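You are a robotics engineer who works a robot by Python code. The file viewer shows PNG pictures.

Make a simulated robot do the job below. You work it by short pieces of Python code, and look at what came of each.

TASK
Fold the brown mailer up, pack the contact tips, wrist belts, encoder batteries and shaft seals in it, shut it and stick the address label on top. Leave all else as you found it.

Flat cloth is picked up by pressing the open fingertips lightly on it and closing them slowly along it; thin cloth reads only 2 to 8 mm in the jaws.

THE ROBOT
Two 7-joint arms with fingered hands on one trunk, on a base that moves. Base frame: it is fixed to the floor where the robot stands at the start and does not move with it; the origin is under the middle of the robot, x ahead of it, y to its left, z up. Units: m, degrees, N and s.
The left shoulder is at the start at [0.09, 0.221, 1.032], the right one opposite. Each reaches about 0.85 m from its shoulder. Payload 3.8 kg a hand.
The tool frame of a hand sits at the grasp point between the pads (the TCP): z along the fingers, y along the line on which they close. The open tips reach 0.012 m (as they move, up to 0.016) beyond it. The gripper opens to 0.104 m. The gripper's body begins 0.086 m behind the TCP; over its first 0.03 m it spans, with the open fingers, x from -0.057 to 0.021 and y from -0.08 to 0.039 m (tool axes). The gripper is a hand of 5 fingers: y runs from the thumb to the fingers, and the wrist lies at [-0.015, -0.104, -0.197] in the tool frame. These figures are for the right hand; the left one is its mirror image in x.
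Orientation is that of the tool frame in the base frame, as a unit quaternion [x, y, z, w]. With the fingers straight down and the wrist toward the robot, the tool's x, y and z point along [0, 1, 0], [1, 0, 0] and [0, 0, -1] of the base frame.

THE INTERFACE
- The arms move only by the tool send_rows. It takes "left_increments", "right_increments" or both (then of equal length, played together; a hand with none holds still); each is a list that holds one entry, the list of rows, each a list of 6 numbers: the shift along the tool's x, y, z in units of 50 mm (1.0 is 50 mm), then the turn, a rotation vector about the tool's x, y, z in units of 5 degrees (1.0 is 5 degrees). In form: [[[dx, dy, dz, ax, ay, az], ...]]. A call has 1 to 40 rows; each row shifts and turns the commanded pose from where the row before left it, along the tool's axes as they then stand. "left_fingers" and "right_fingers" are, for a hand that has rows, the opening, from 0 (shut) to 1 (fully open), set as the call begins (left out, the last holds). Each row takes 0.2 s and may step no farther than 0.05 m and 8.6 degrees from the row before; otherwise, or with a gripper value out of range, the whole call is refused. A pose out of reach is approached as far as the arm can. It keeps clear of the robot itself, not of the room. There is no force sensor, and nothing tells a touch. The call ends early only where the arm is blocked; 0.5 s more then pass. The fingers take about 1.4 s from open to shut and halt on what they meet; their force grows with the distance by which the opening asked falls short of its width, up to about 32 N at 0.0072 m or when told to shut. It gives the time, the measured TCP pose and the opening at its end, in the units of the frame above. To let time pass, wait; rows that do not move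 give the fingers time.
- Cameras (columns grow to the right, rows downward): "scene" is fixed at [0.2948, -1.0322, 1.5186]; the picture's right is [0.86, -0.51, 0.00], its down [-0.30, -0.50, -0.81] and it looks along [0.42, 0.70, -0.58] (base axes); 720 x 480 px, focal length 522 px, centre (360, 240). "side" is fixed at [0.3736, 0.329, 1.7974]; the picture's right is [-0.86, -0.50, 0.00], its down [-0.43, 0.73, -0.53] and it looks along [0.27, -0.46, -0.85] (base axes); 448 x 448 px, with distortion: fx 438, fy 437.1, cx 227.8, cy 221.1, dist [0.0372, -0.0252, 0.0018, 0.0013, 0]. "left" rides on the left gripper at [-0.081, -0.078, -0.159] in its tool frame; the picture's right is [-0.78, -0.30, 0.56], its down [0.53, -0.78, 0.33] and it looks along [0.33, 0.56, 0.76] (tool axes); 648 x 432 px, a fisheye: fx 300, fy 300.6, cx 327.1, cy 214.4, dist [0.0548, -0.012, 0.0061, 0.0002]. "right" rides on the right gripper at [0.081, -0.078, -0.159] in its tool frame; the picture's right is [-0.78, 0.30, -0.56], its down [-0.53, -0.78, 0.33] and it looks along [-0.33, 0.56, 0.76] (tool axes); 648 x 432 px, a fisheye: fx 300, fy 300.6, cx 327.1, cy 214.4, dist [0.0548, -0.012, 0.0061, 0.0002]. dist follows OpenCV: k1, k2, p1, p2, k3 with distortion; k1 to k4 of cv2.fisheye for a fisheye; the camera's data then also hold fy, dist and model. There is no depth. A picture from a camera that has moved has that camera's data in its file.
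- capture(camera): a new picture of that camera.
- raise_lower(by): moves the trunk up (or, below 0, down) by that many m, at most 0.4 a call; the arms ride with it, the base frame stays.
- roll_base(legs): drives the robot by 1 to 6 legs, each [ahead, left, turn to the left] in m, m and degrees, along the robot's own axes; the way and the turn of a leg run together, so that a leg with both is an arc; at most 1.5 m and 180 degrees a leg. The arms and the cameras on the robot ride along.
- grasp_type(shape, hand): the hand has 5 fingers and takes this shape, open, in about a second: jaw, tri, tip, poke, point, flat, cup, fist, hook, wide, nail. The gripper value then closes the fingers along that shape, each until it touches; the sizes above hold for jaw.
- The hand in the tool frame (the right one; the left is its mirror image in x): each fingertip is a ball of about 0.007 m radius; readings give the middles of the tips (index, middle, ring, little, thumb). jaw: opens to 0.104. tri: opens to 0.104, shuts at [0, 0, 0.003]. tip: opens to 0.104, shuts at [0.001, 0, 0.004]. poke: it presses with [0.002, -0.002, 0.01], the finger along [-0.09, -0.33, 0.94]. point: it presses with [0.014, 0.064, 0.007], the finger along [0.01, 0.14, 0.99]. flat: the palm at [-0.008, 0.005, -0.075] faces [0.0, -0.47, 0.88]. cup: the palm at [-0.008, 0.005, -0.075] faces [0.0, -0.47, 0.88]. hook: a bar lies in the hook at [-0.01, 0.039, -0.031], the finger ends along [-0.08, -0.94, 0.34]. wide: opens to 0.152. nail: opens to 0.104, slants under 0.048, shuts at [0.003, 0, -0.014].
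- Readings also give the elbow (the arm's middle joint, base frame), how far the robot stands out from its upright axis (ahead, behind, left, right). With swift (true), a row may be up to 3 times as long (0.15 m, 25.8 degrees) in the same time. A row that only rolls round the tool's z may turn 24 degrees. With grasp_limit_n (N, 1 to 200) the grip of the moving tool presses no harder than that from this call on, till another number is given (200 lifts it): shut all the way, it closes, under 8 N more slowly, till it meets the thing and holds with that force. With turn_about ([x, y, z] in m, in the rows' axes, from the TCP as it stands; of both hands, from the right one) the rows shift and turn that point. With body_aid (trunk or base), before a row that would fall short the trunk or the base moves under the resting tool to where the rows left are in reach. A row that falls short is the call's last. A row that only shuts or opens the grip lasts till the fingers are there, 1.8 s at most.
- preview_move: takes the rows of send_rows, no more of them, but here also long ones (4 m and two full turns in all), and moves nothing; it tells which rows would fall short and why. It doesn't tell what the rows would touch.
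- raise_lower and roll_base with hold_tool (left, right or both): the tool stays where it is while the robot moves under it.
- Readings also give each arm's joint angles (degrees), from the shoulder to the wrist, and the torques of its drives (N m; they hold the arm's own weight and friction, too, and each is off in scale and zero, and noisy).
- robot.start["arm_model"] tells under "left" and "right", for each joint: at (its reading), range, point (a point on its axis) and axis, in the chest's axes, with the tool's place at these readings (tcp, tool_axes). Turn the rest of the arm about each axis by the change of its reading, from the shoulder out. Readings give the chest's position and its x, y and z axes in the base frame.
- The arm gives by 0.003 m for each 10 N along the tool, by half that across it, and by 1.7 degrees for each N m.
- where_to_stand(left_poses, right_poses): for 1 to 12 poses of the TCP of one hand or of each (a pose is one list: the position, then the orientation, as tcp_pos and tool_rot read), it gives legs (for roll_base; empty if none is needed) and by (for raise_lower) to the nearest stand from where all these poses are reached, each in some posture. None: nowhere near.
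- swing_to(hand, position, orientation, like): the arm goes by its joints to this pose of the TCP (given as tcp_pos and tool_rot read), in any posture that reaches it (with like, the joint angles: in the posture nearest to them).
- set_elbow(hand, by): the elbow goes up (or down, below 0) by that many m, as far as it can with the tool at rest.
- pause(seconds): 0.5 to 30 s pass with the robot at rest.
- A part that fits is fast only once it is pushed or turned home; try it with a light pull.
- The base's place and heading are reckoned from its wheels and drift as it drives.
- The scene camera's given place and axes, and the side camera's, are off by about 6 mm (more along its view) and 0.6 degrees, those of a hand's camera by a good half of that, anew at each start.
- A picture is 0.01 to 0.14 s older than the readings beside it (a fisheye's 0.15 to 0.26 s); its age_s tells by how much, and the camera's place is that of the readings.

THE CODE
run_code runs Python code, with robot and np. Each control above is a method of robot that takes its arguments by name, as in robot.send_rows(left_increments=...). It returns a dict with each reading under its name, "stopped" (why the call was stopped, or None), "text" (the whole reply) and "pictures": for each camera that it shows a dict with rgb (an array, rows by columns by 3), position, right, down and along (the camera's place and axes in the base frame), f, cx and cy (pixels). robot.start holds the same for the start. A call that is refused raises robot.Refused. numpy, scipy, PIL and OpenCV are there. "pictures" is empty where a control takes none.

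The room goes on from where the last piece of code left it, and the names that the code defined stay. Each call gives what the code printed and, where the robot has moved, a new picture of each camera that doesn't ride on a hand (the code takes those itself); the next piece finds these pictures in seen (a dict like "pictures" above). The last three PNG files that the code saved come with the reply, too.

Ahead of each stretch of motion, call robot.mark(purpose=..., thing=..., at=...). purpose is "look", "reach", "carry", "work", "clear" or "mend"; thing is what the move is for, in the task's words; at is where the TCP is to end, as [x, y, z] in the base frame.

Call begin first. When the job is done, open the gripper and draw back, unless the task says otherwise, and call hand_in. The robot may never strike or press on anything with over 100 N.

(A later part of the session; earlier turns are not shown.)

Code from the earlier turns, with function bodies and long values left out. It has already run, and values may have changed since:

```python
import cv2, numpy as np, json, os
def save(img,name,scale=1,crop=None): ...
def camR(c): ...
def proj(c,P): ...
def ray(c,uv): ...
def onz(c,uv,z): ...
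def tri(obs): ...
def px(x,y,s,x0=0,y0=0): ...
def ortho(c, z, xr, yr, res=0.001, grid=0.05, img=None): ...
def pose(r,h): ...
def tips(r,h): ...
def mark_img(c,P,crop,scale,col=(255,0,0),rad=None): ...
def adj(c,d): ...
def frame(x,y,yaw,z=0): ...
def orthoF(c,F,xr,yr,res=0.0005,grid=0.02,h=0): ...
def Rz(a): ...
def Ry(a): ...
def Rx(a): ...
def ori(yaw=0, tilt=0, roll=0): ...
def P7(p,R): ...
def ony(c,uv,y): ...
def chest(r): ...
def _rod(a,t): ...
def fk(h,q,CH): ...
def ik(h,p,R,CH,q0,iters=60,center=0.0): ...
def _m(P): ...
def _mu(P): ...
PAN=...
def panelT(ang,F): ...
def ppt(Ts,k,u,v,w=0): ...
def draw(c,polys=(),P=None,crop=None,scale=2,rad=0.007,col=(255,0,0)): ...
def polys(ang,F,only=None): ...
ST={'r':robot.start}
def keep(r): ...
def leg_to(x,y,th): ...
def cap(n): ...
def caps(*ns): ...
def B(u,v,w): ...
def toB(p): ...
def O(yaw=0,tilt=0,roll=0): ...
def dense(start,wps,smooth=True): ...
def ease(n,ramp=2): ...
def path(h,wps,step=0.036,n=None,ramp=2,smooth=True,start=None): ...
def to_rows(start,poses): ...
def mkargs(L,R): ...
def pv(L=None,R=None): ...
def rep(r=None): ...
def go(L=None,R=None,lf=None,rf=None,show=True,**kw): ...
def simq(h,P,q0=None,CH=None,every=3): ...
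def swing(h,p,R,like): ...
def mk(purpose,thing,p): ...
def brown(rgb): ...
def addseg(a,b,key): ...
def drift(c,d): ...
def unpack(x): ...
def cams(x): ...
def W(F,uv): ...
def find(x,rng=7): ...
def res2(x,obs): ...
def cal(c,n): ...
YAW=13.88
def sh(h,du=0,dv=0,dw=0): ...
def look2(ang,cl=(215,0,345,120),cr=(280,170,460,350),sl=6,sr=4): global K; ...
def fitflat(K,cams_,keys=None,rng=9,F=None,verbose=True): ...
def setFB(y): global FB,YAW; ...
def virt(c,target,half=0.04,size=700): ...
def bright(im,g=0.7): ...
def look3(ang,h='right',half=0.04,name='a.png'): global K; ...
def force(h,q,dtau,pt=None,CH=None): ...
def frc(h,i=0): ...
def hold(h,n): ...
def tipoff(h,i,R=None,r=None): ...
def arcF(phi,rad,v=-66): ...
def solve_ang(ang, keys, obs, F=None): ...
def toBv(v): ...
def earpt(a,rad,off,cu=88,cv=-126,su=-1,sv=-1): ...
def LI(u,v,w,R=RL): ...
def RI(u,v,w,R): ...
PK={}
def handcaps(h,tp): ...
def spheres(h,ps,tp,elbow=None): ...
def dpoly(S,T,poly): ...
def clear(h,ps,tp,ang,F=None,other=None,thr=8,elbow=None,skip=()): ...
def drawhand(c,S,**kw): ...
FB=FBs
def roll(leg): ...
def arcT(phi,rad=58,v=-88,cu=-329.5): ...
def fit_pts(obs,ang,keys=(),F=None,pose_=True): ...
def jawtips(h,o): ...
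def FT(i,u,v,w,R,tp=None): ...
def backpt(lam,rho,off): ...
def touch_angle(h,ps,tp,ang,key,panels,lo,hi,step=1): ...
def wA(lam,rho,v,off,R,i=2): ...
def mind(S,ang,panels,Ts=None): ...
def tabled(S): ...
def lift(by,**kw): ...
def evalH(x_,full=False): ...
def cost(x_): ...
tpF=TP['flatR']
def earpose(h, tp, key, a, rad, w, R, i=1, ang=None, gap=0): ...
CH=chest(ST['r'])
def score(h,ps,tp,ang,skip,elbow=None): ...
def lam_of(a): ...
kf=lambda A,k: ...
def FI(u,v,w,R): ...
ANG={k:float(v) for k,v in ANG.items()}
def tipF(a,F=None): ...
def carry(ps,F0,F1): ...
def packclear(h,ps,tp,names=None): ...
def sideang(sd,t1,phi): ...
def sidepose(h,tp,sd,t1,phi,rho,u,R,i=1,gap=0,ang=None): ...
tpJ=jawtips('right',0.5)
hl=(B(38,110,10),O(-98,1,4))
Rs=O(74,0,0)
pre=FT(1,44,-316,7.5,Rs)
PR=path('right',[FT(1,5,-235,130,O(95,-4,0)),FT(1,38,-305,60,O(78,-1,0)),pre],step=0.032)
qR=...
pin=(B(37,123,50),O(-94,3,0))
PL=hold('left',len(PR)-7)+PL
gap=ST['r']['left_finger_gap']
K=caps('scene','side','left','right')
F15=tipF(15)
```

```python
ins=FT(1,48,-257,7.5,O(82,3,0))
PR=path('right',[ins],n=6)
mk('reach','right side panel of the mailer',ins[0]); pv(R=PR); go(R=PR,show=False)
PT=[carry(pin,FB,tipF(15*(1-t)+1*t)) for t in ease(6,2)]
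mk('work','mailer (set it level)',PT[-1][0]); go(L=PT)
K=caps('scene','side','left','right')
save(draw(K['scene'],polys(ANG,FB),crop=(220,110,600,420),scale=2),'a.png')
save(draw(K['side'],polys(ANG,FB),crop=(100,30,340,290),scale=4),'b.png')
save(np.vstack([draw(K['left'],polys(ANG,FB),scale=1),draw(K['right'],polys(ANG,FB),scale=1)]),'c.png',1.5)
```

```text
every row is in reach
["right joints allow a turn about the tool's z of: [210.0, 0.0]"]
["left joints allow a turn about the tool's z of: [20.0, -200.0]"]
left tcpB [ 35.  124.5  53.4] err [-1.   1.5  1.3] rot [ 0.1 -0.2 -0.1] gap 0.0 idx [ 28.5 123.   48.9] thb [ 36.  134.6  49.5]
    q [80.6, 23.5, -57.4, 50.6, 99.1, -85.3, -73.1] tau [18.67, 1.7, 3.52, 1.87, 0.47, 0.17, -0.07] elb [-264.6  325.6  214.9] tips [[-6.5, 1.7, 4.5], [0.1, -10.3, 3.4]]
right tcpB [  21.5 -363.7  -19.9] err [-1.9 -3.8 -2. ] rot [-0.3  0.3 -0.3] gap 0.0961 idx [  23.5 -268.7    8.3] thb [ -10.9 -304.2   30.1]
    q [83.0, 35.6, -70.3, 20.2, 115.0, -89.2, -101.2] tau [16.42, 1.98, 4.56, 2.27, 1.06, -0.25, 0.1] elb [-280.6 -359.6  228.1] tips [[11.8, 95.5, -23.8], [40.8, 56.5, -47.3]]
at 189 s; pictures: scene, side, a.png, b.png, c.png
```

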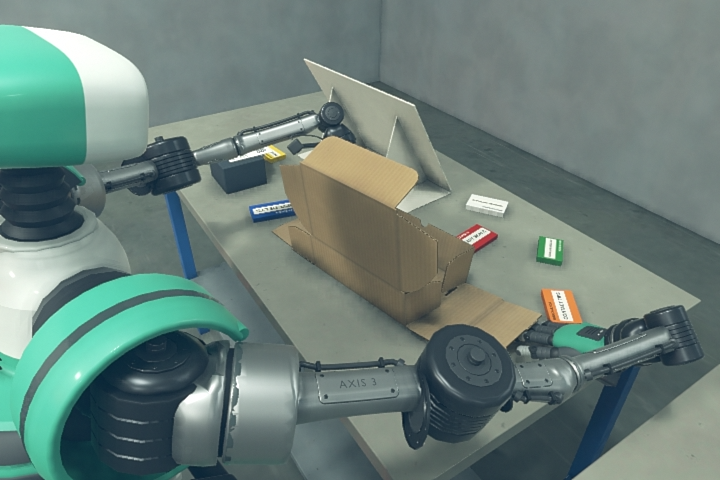

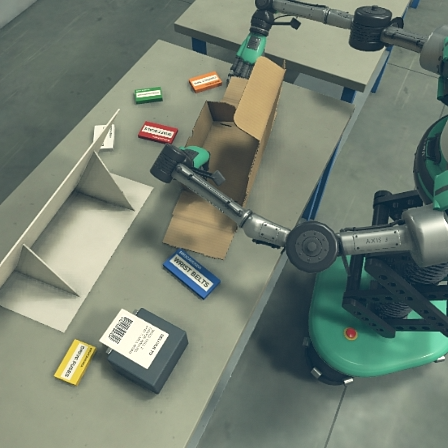

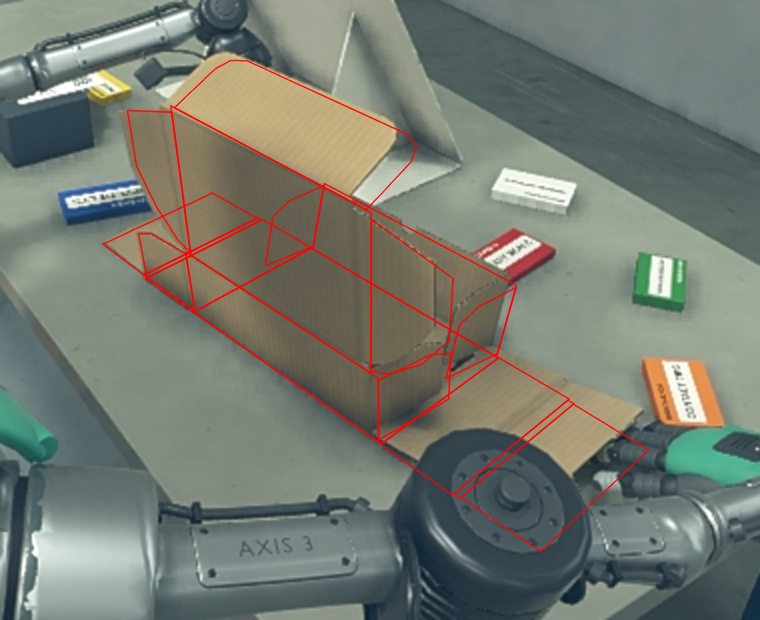

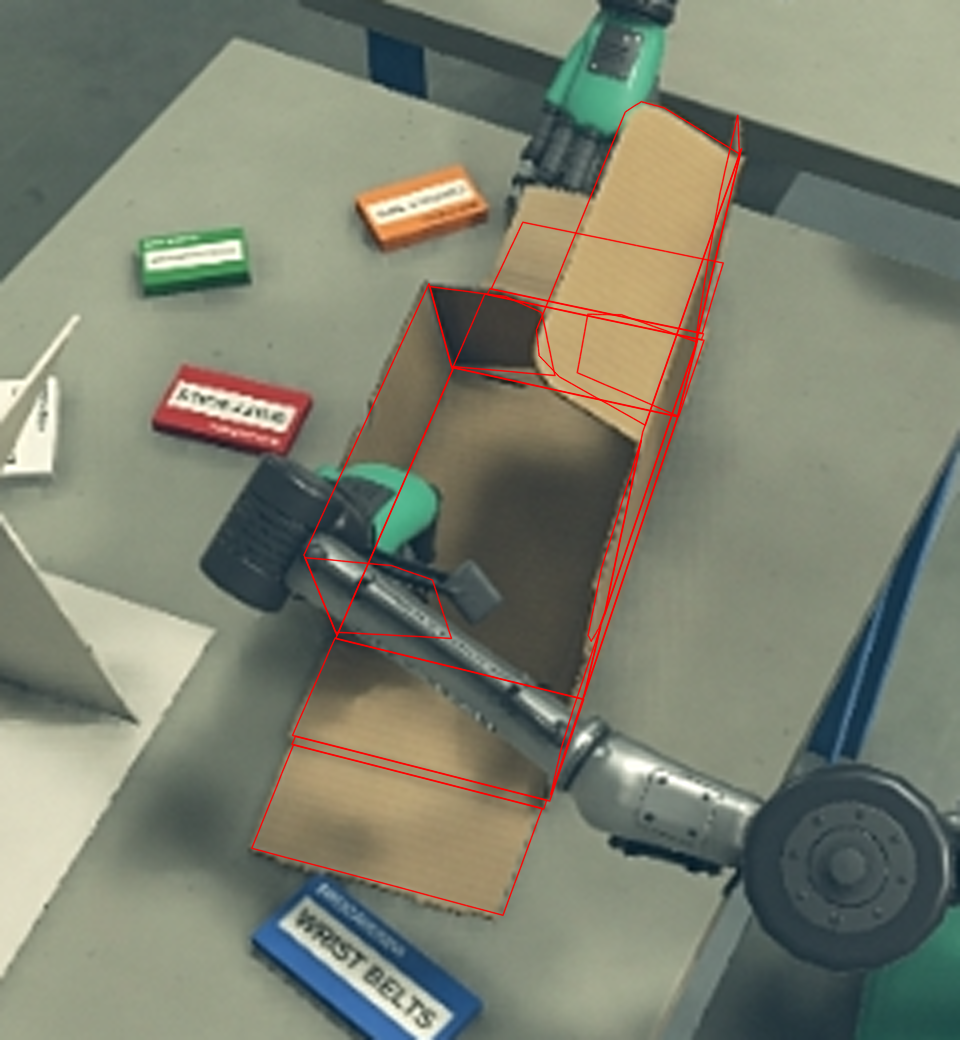

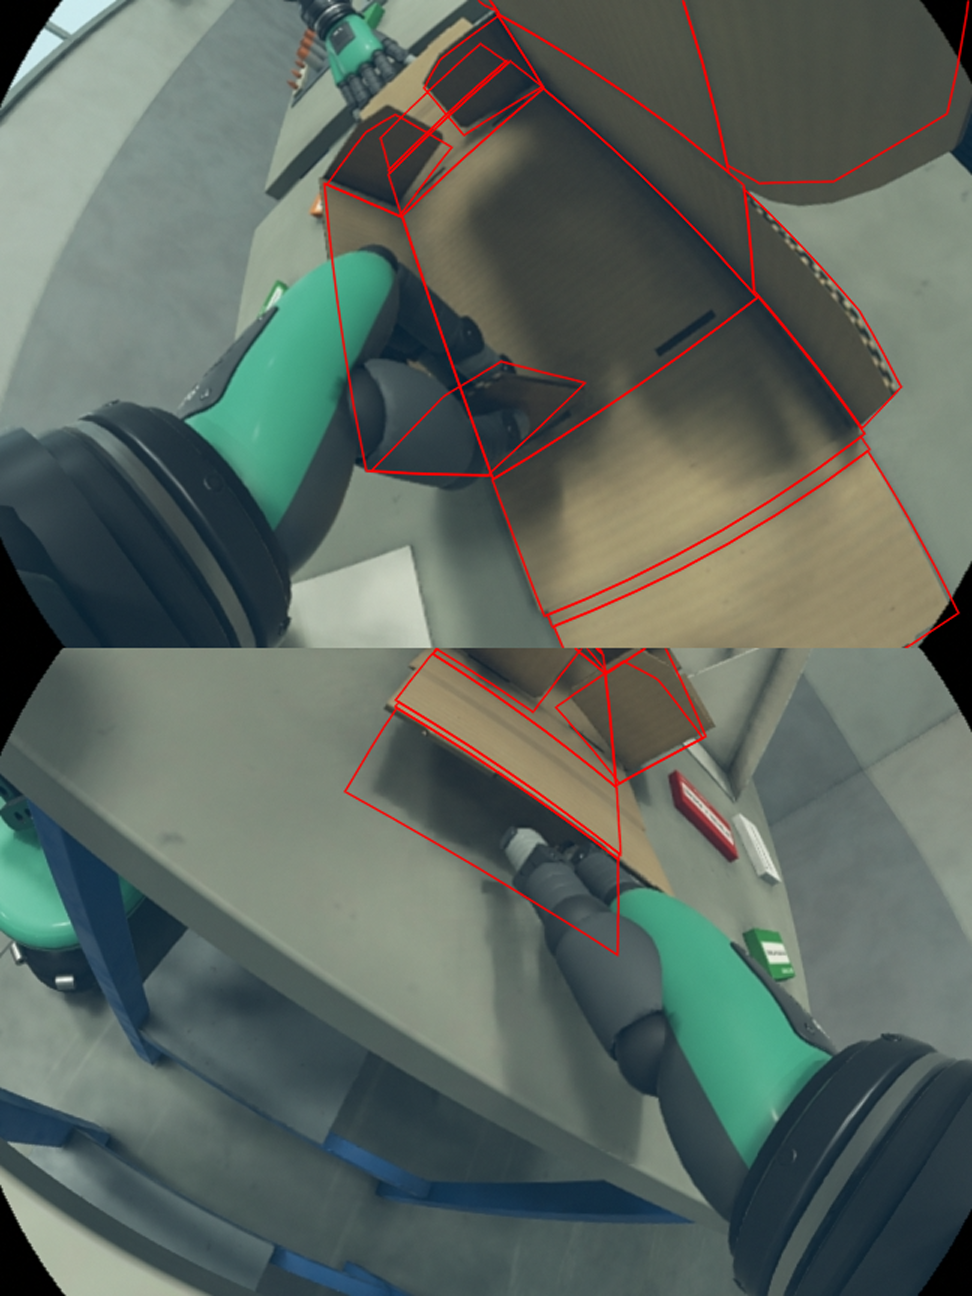

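```python
hl=(B(38,116,-1),O(-98,1,4))
PL=hold('left',3)+path('left',[(B(38,117,24),hl[1]),hl],n=7)
mk('work','base of the mailer (hold it down)',B(38,116,10)); go(L=PL,lf=1.0,grasp_limit_n=200)
K=caps('scene','side','left','right')
save(draw(K['scene'],polys(ANG,FB),crop=(250,110,570,400),scale=3),'a.png')
save(draw(K['side'],polys(ANG,FB),crop=(100,30,340,290),scale=4),'b.png')
save(np.vstack([draw(K['left'],polys(ANG,FB),scale=1),draw(K['right'],polys(ANG,FB),scale=1)]),'c.png',1.5)
```

```text
["left joints allow a turn about the tool's z of: [10.0, -210.0]"]
left tcpB [ 37.1 114.9  10.5] err [-0.9 -1.1 11.5] rot [-0.7 -0.3  0.1] gap 0.0971 idx [23.4 58.3  9. ] thb [ 46.5 174.6   7.6]
    q [77.4, 21.0, -57.9, 47.9, 96.6, -81.9, -80.8] tau [10.8, 0.87, -0.81, 1.22, -0.89, -0.04, -0.1] elb [-262.6  312.8  194.7] tips [[-5.9, 57.8, 2.8], [0.9, -60.5, 1.2]]
right tcpB [  19.5 -362.4  -19.5] err [-3.8 -2.6 -1.6] rot [-0.2  0.1 -0.3] gap 0.0961 idx [  21.4 -267.5    8.9] thb [ -13.  -303.    30.5]
    q [82.9, 35.5, -70.3, 20.0, 115.0, -89.2, -101.2] tau [15.93, 2.22, 4.57, 2.68, 1.09, -0.29, 0.1] elb [-284.7 -357.   227.2] tips [[11.8, 95.5, -23.8], [40.8, 56.5, -47.3]]
at 194 s; pictures: scene, side, a.png, b.png, c.png
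```

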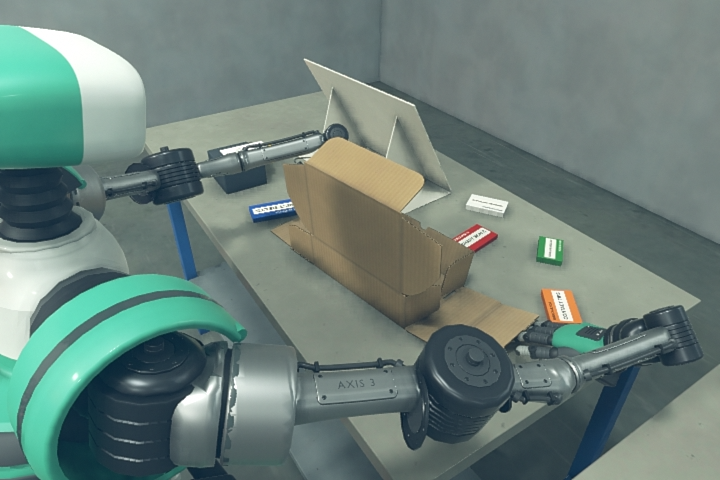

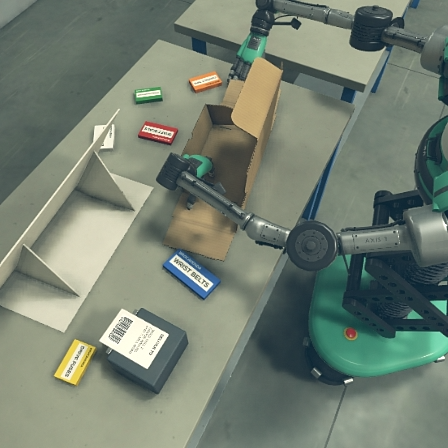

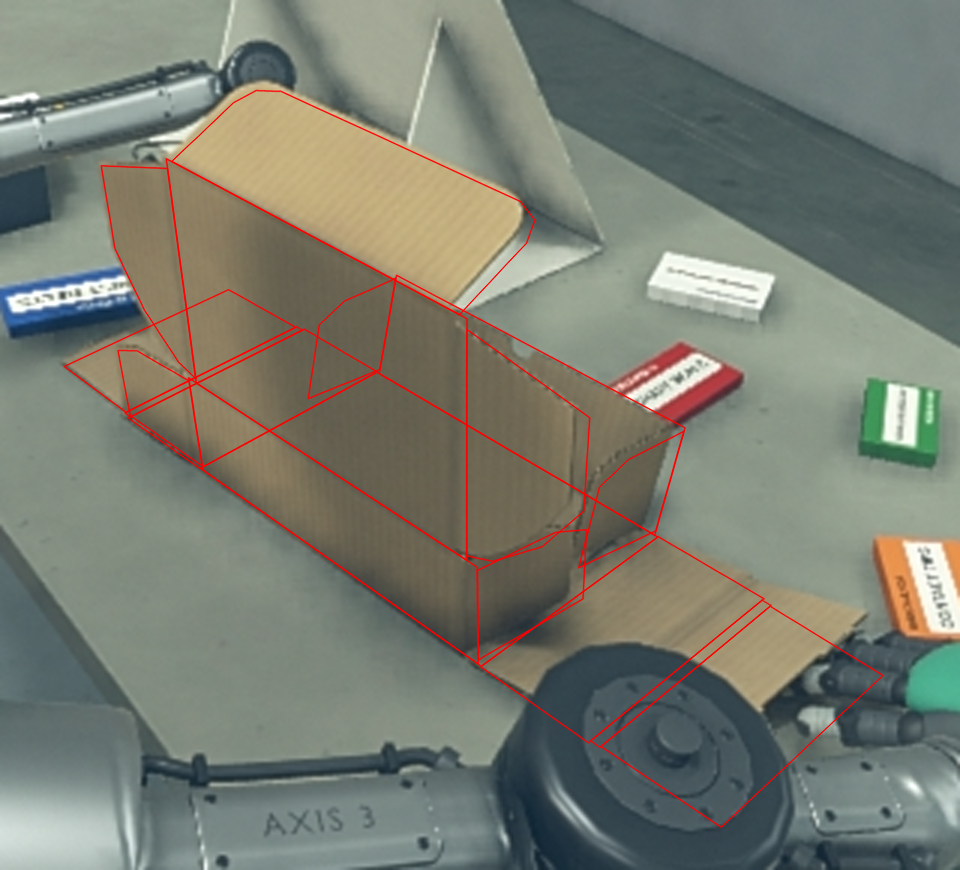

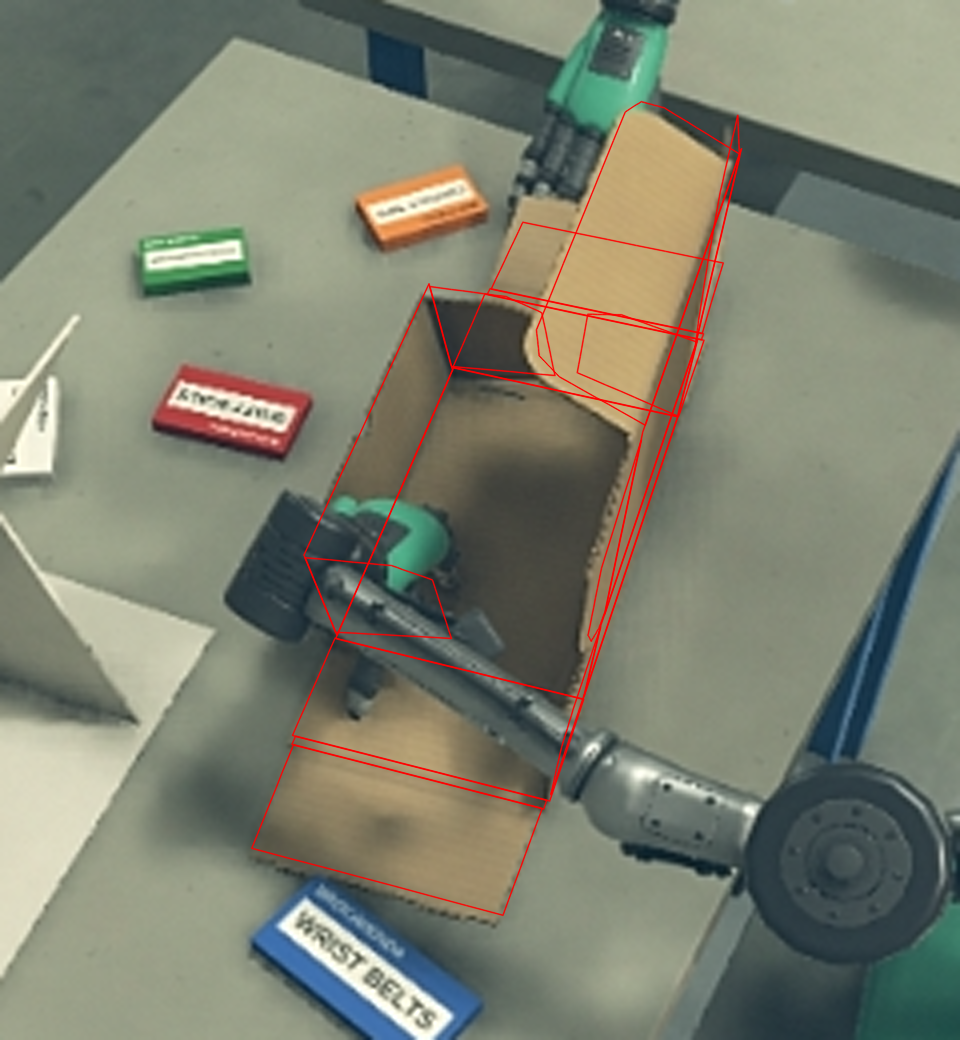

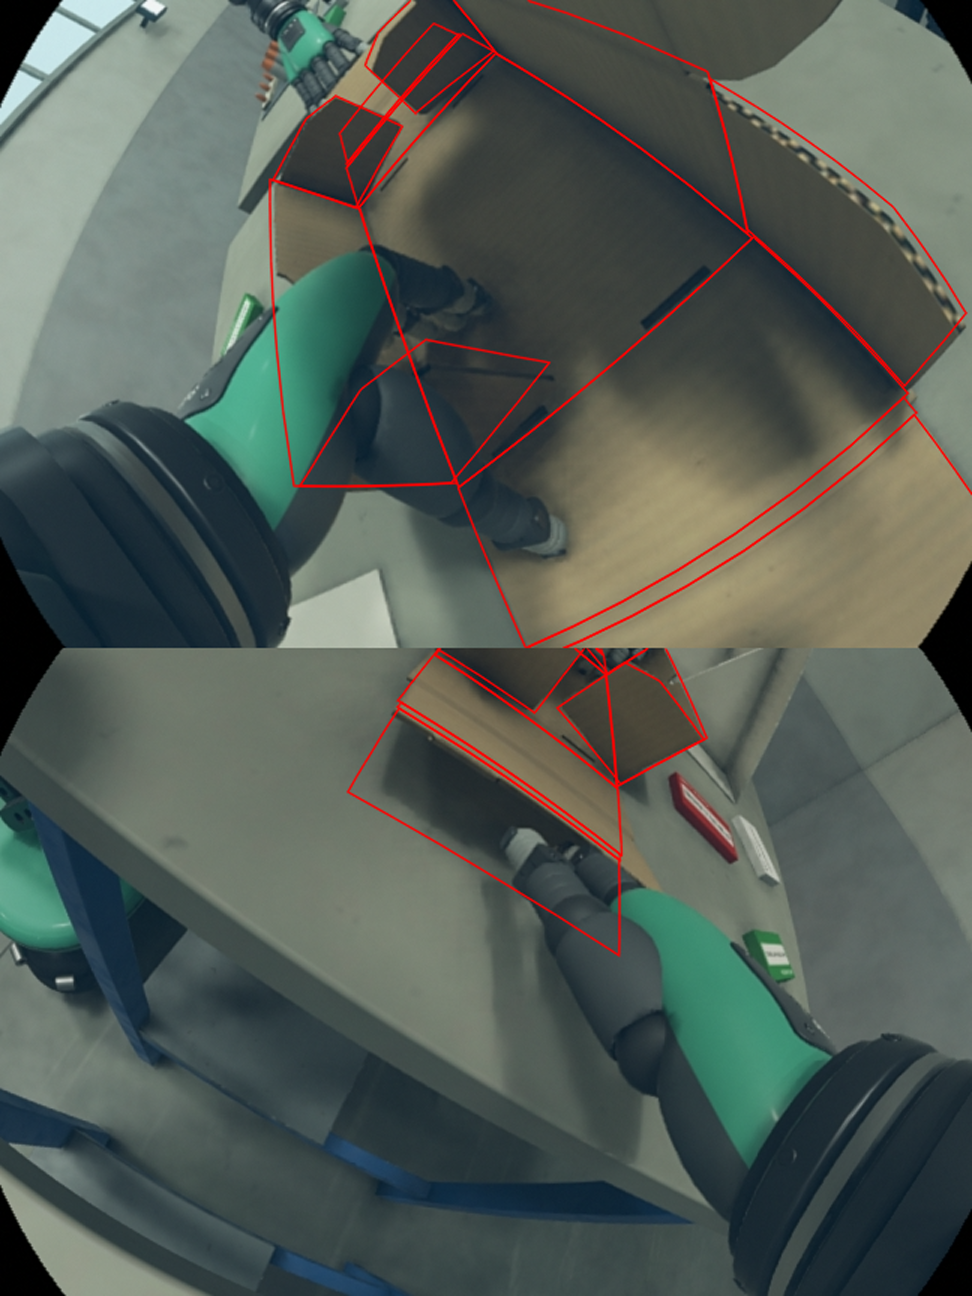

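```python
obs=[(K['scene'],'iL',-80,293,px(63,361,3,250,110)),(K['scene'],'base',-84.5,-126,px(467,657,3,250,110)),(K['scene'],'iR',80,-293,px(866,613,3,250,110)),(K['scene'],'sR',85,-208.5,px(753,578,3,250,110)),
 (K['side'],'iL',80,293,px(248,858,4,100,30)),(K['side'],'iL',-80,293,px(497,926,4,100,30)),(K['right'],'iR',-80,-293,px(394,711-648,1.5)),(K['side'],'iR',80,-293,px(520,197,4,100,30)),
 (K['side'],'lid',-329.5,118,px(630,432,4,100,30)),(K['scene'],'lid',-329.5,-118,px(456,306,3,250,110)),(K['side'],'lid',-329.5,-118,px(731,160,4,100,30)),(K['side'],'front',164.5,-126,px(424,294,4,100,30)),(K['scene'],'front',164.5,-126,px(674,421,3,250,110)),
 (K['scene'],'wR',-298,-188,px(574,408,3,250,110)),(K['scene'],'back',-164.5,-126,px(466,561,3,250,110))]
y,s=fit_pts(obs,dict(ANG,sR=10,iR=3),keys=('back','lid','front','wR','sR','iR'))
print(toB(np.r_[y[:2],.862])); setFB(y); ANG.update({k:float(s[k]) for k in('back','lid','front','wR')})
Ts=panelT(ANG,FB)
for pt in PAN['wR'][3]: print(toB(ppt(Ts,'wR',*pt)))
a=dict(ANG,**s)
save(draw(K['scene'],polys(a,FB),crop=(250,110,570,400),scale=3),'a.png')
save(np.vstack([draw(K['left'],polys(a,FB),scale=1),draw(K['right'],polys(a,FB),scale=1)]),'c.png',1.5)
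```

```text
[ 0.7577 -0.3475 13.0912 84.634   2.2845 78.6807  7.561   6.1332 14.1913] [-1.8 -0.2 -0.3 -0.6  2.3  1.2 -0.1  0.8 -0.8  0.4 -0.1  0.4  0.1 -0.4 -0.6 -0.3 -0.   2.5  0.7  0.5  0.  -0.9 -0.1 -0.6 -0.2 -0.1  0.4  0.5 -0.5 -0.8]
[0.3 9.1 0. ]
[ -92.2 -118.    83.1]
[ -90.2 -134.9   88.3]
[ -87.7 -164.6  115.4]
[ -86.7 -187.4  152.5]
[ -90.  -187.4  213.5]
[-100.5 -118.   237.9]
at 194 s; pictures: a.png, c.png
```

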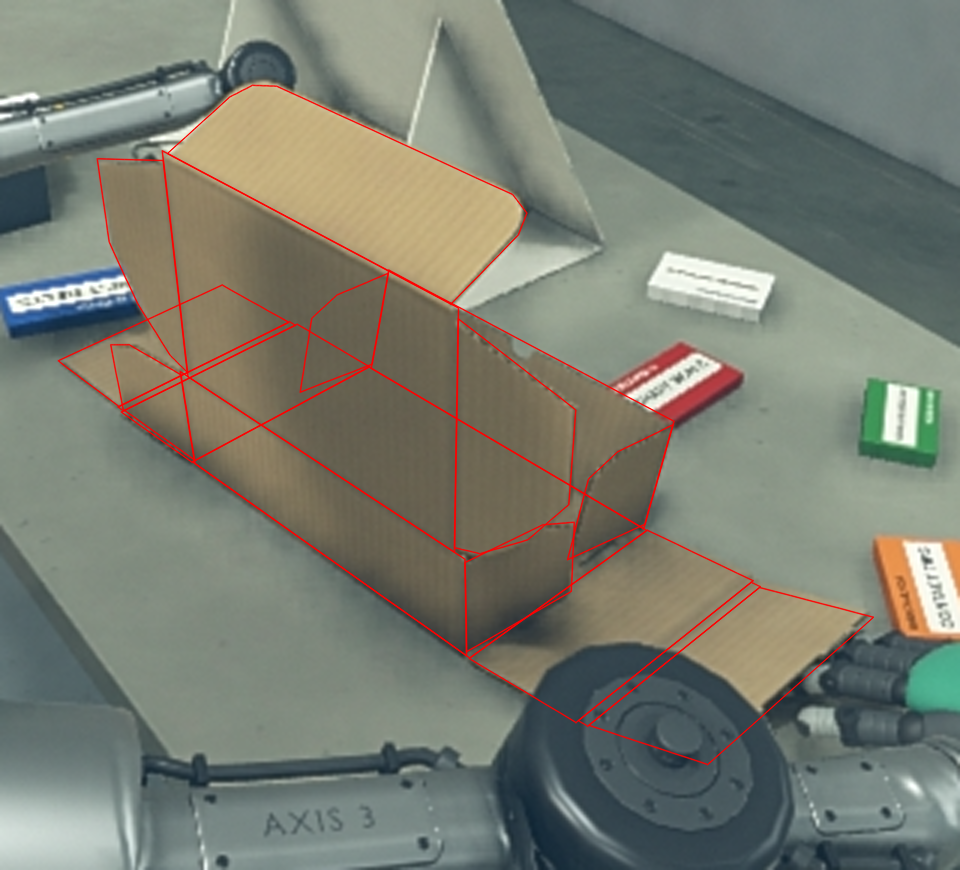

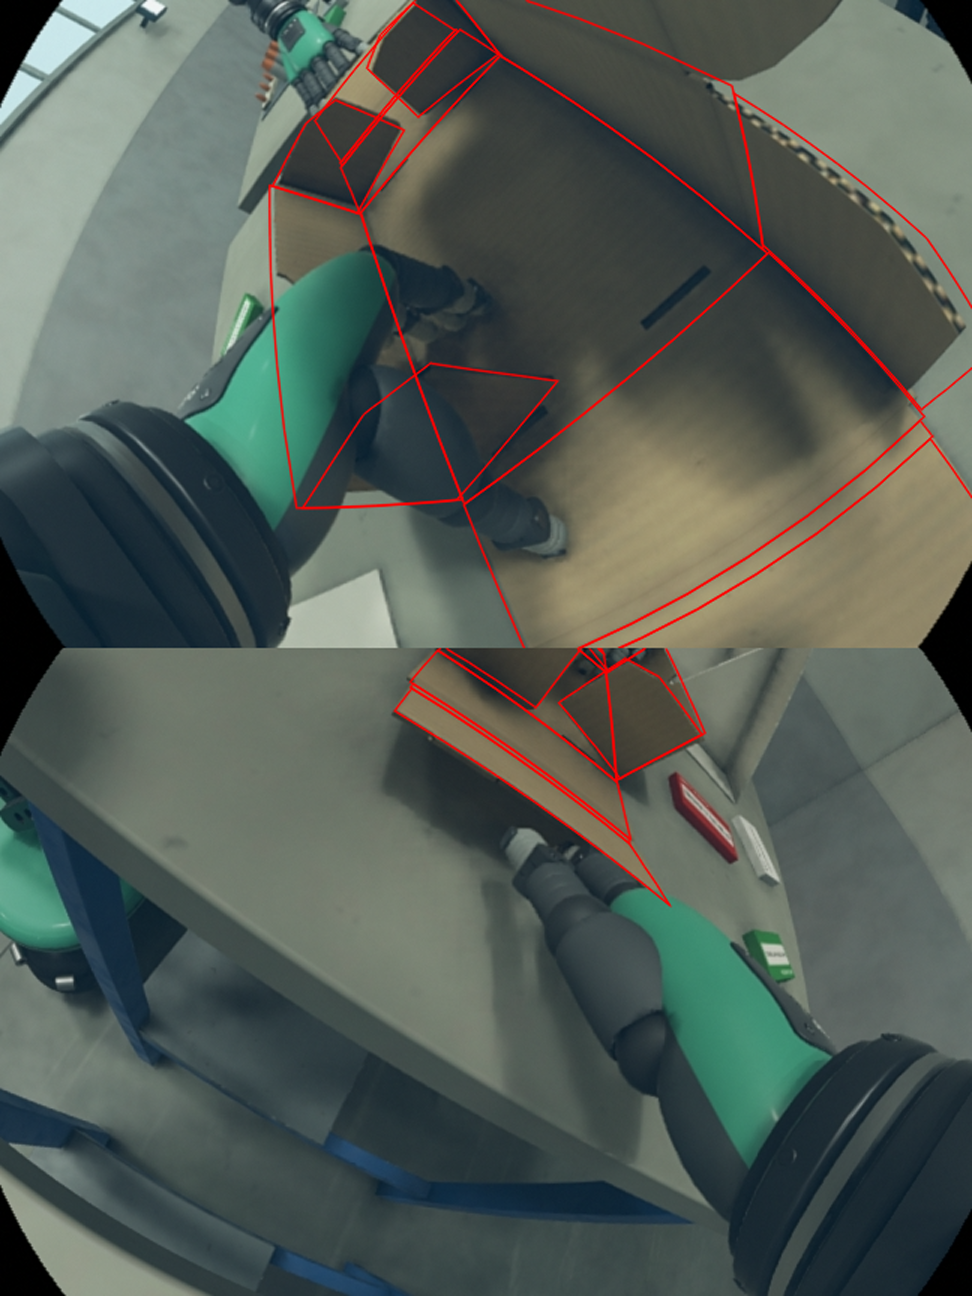

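```python
p_=B(0,-2.5,0); setFB([p_[0],p_[1],YAW]); CH=chest(ST['r'])
qR=ST['r']['right_joint angles']; W_=[]
for t1,phi,rho,hd,tl in [(11,27,42,85,5),(20,42,32,87,5),(35,60,28,88,5),(52,80,28,89,5),(70,99,28,90,8),(89,119,28,90,12)]:
    ps,nm,an=sidepose('right',tpF,-1,t1,phi,rho,38,O(hd,tl,0)); W_.append(ps)
    qR,ep,er,pts=ik('right',*ps,CH,qR,center=0.03); print(t1,nm,toB(ps[0]+ps[1]@tpF[1]),np.round(qR),round(ep*1000,1),clear('right',ps,tpF,an,thr=10,elbow=pts[3]),packclear('right',ps,tpF))
PR=path('right',W_,step=0.016); print(len(PR)); r=pv(R=PR)
```

```text
11 midP [  38.  -260.9   16.2] [  85.   31.  -67.   11.  112.  -94. -107.] 1.4 iR:idxP2,idxD1,midP0,midD1 orange:litD21
20 idxP [  38.  -241.8   42.4] [  85.   34.  -64.   21.  110.  -95. -102.] 0.0 iR:idxP0,idxD2,midP0,midD2,rngD9 
35 midD [  38.  -220.7   70.2] [ 84.  37. -62.  31. 110. -94. -94.] 0.0 iR:idxD7,midD0,rngD7 
52 midD [  38.  -194.6   94.9] [ 85.  38. -61.  38. 109. -94. -89.] 0.0 iR:idxD10,midD0,rngD9 
70 midD [  38.  -161.5  110.8] [ 84.  37. -59.  41. 111. -94. -86.] 0.0 iR:midD0,rngD9 
89 midD [  38.  -123.1  115.4] [ 81.  36. -57.  46. 113. -90. -82.] 0.0 iR:midD0,rngD9 
15
every row is in reach
at 194 s; pictures: scene, side
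```

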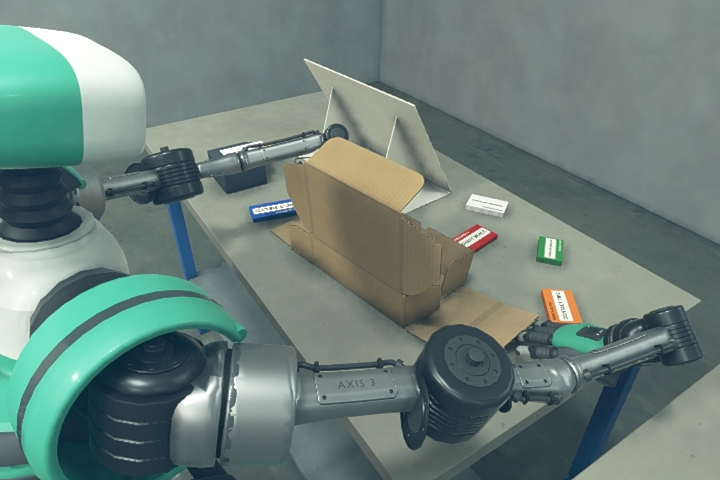

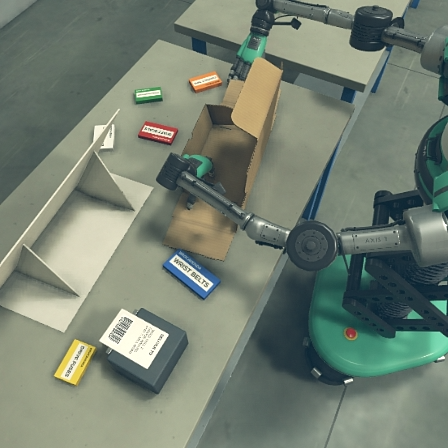

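```python
PR=path('right',W_[:4],step=0.016)
mk('work','right side wall of the mailer',W_[3][0]); go(R=PR)
K=caps('scene','side','left','right')
a=dict(ANG,**sideang(-1,52,80))
save(draw(K['scene'],polys(a,FB),crop=(250,110,570,400),scale=3),'a.png')
save(draw(K['side'],polys(a,FB),crop=(100,30,340,290),scale=4),'b.png')
save(np.vstack([draw(K['left'],polys(a,FB),scale=1),draw(K['right'],polys(a,FB),scale=1)]),'c.png',1.5)
```

```text
["right joints allow a turn about the tool's z of: [220.0, -10.0]"]
left tcpB [ 38.4 108.8  10.2] err [ 0.9 -0.8 11.2] rot [-0.4 -0.5 -0.1] gap 0.0945 idx [24.6 52.3  8.3] thb [ 46.4 166.6   7.6]
    q [77.4, 20.8, -58.0, 47.3, 96.5, -82.0, -81.3] tau [9.98, -0.26, -0.84, 0.93, -0.75, 0.06, 0.01] elb [-264.6  304.9  198.4] tips [[-5.9, 57.8, 2.8], [-0.3, -58.4, 1.2]]
right tcpB [  23.5 -301.9   65. ] err [-2.6 -3.1 -0.8] rot [-0.4  0.2 -0.2] gap 0.0001 idx [  15.4 -210.2   93.3] thb [ -16.  -248.6  116.9]
    q [88.1, 39.4, -71.6, 38.6, 117.6, -91.7, -89.4] tau [17.29, 0.79, 6.6, 2.55, 1.27, 0.07, 0.12] elb [-288.8 -381.9  251.6] tips [[10.2, 93.5, -20.8], [40.8, 56.5, -47.3]]
at 198 s; pictures: scene, side, a.png, b.png, c.png
```

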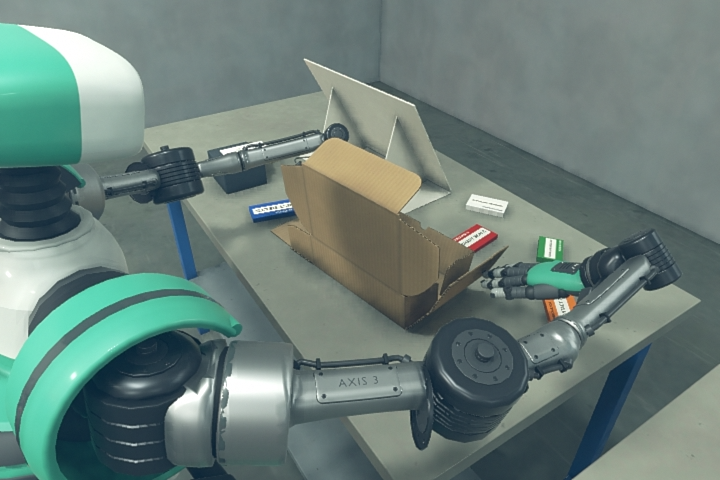

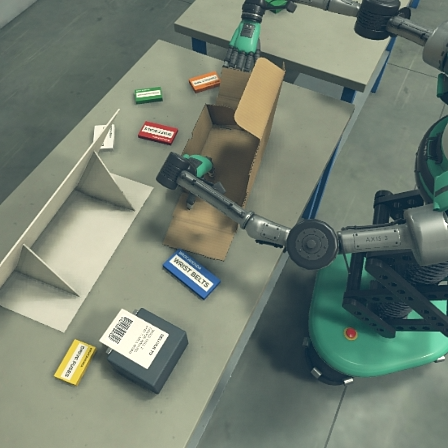

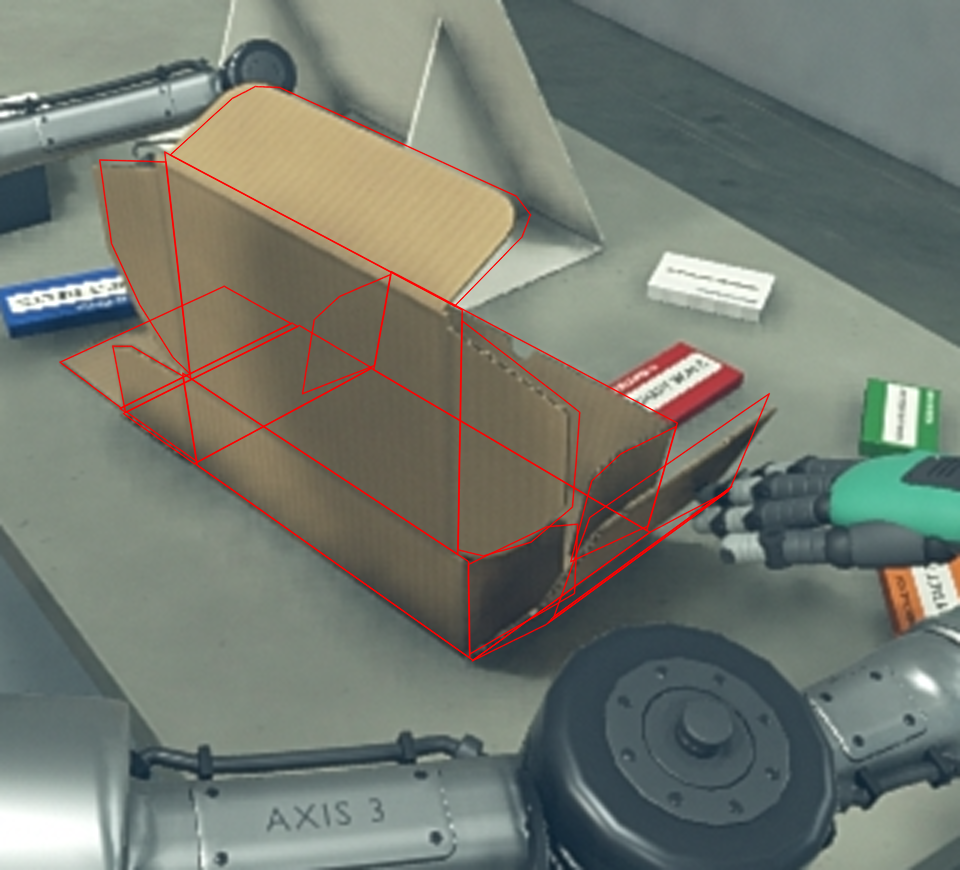

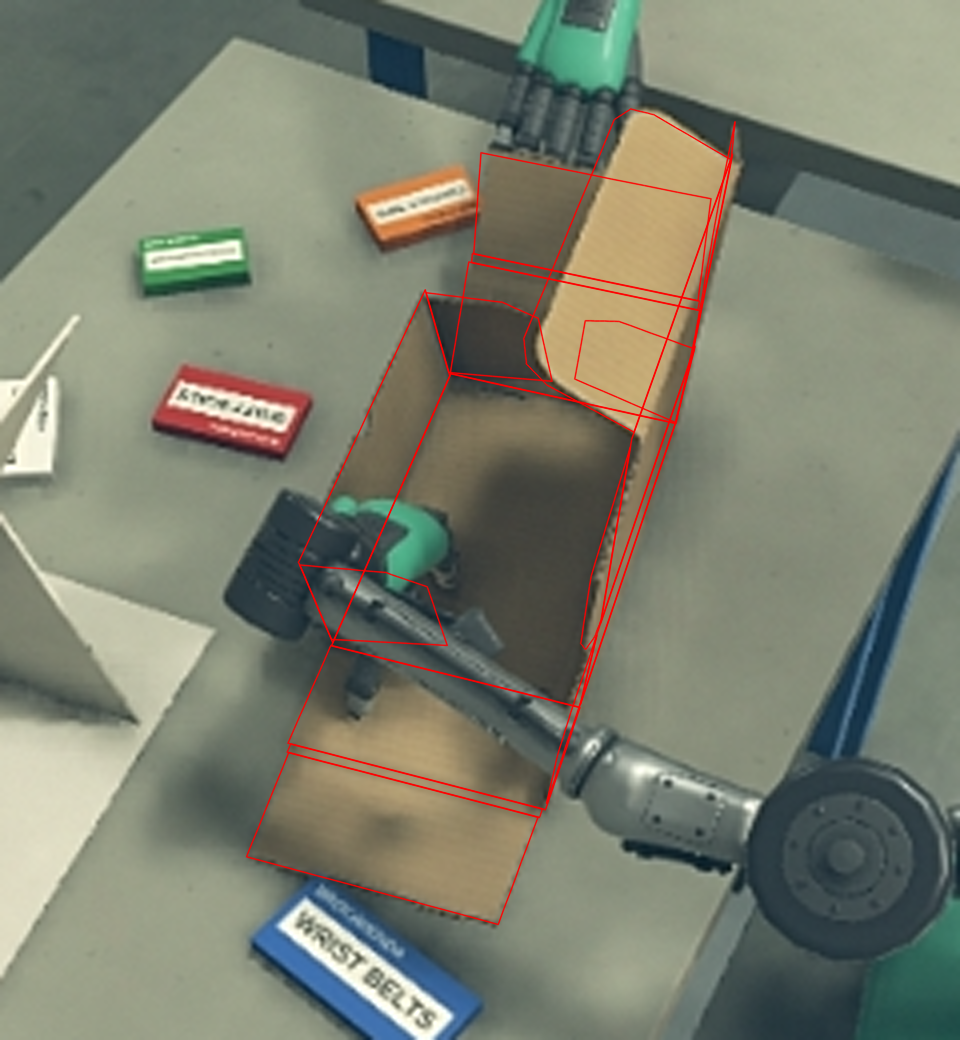

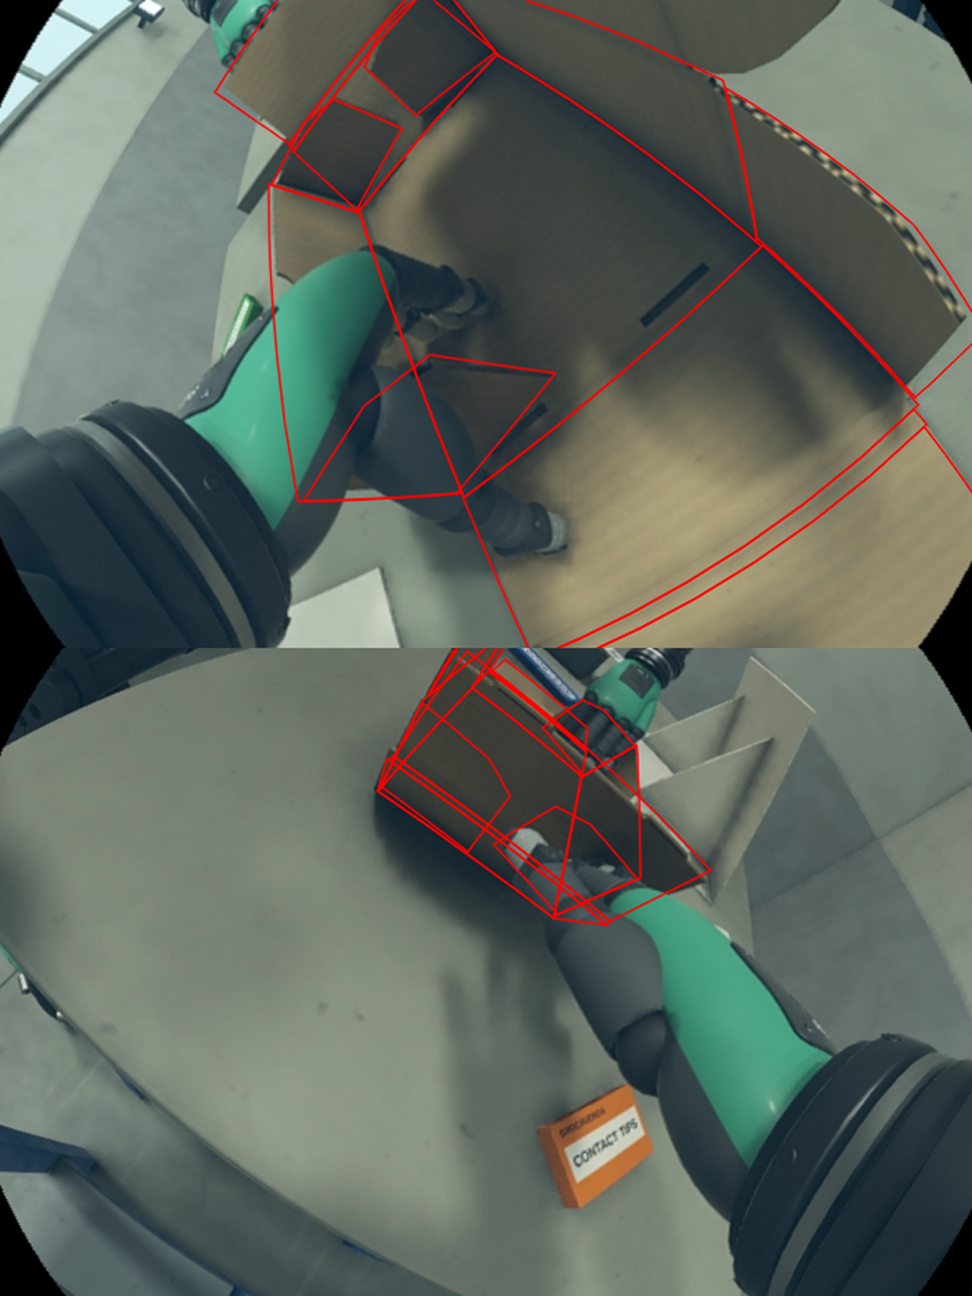

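```python
qR=ST['r']['right_joint angles']; W_=[]
for t1,phi,rho,hd,tl in [(70,93,30,90,9),(90,114,32,90,15)]:
    ps,nm,an=sidepose('right',tpF,-1,t1,phi,rho,38,O(hd,tl,0)); W_.append(ps)
    qR,ep,er,pts=ik('right',*ps,CH,qR,center=0.03); print(t1,nm,toB(ps[0]+ps[1]@tpF[1]),np.round(qR),round(ep*1000,1),clear('right',ps,tpF,an,thr=10,elbow=pts[3]))
print(clear('right',W_[-1],jawtips('right',1),dict(ANG,**sideang(-1,70,75)),thr=15))
tpJ=jawtips('right',0.58); hl=pose(ST['r'],'left'); WJ=[]
for t1,phi,rho,hd,tl in [(78,90,35,89,30),(88,112,44,88,42),(90,135,47,88,44),(90,155,49,89,38),(90,180,53,90,25),(90,200,57,90,14),(90,214,62,90,6)]:
    ps,nm,an=sidepose('right',tpJ,-1,t1,phi,rho,37,O(hd,tl,0)); WJ.append(ps)
    qR,ep,er,pts=ik('right',*ps,CH,qR,center=0.03); print(phi,nm,toB(ps[0]),toB(ps[0]+ps[1]@tpJ[1]),'thb',toB(ps[0]+ps[1]@tpJ[4]),np.round(qR),round(ep*1000,1),clear('right',ps,tpJ,an,thr=12,elbow=pts[3],other=(hl,jawtips('left',1))))
PR=path('right',W_,step=0.016); r=pv(R=PR)
if 'every' in r['text']:
    mk('work','right side wall of the mailer',W_[-1][0]); go(R=PR)
    K=caps('scene','side','left','right')
    a=dict(ANG,**sideang(-1,89,112))
    save(draw(K['scene'],polys(a,FB),crop=(250,110,570,400),scale=3),'a.png')
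    save(draw(K['side'],polys(a,FB),crop=(100,30,340,290),scale=4),'b.png')
    save(np.vstack([draw(K['left'],polys(a,FB),scale=1),draw(K['right'],polys(a,FB),scale=1)]),'c.png',1.5)
```

```text
70 midD [  38.  -164.7  112.1] [ 87.  38. -67.  40. 118. -92. -88.] 0.0 iR:midD0,rngD9
90 midD [  38.  -122.8  119.5] [ 82.  37. -62.  45. 120. -89. -85.] 0.0 iR:midD0,rngD9
sR:idxD3,midD2,rngD6 rR:idxD-3,midD-4,rngD0 iR:idxP-7,idxD-6,midP-8,midD-8,rngP-7,rngD-7,litP10,litD-4
90 idxD [  25.4 -191.3  108. ] [  37.  -155.3  119.7] thb [  24.8 -221.1   83.4] [ 77.  36. -51.  46. 127. -89. -83.] 0.0 iR:idxP8,idxD0,midP1,midD0,rngP10,rngD1,litD10
112 idxD [  24.9 -155.   111.7] [  37.  -122.5  130.7] thb [  24.  -179.1   81.5] [ 69.  33. -41.  48. 130. -86. -84.] 0.0 iR:idxD0,midD0,rngD4
135 midD [  24.9 -131.3  105.8] [ 37.  -99.5 126. ] thb [  24.1 -154.4   74.8] [ 66.  30. -37.  50. 127. -85. -83.] 0.0 iR:idxD0,midD0,rngD4
155 midD [  25.4 -118.6   98.1] [ 37.  -84.6 114.8] thb [  24.9 -144.7   69.7] [ 67.  28. -37.  51. 120. -84. -81.] 0.0 eFR:thb10 sR:thb6 rR:thb10 iR:idxD0,midD0,rngD4
180 midD [  26.  -107.9   85.5] [ 37.  -70.9  94.1] thb [  26.  -139.8   63.7] [ 71.  28. -43.  54. 111. -84. -75.] 0.0 eFR:thb5 sR:thb1 rR:thb8 iR:idxD1,midD0,rngD4
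200 midD [  26.  -104.3   71.8] [ 37.  -66.4  73.2] thb [  26.  -139.8   56.5] [ 74.  27. -49.  56. 104. -83. -70.] 0.0 eFR:thb5 sR:thb1 rR:thb7 iR:idxD0,midD0,rngD4
214 midD [  26.  -103.8   60.2] [ 37.  -66.   56.3] thb [  26.  -141.1   50. ] [ 77.  26. -53.  57.  99. -83. -67.] 0.0 eFR:thb6 sR:thb3 rR:thb6 iR:idxD0,midD0,rngD4
every row is in reach
["right joints allow a turn about the tool's z of: [220.0, -10.0]"]
left tcpB [ 38.4 108.4  10.2] err [ 0.9 -1.2 11.2] rot [-0.6 -0.6 -0. ] gap 0.0951 idx [24.7 52.   7.3] thb [ 46.3 166.2   7.5]
    q [77.3, 21.1, -57.9, 47.9, 96.5, -81.8, -81.0] tau [9.92, -0.66, -1.58, 0.71, -0.73, -0.36, -0.09] elb [-266.4  305.1  196.5] tips [[-6.1, 57.6, 3.9], [-0.3, -58.4, 1.2]]
right tcpB [  26.1 -225.2   70.5] err [-1.8 -4.7 -2.2] rot [ 0.2  0.2 -0.3] gap 0.0001 idx [  16.5 -140.4  115.1] thb [ -14.3 -182.8  131. ]
    q [84.3, 37.8, -68.5, 44.5, 125.1, -86.9, -85.9] tau [16.05, 1.05, 7.27, 3.47, 1.45, 0.16, 0.09] elb [-286.4 -372.3  235.2] tips [[10.2, 93.5, -20.8], [40.8, 56.5, -47.3]]
at 203 s; pictures: scene, side, a.png, b.png, c.png
```

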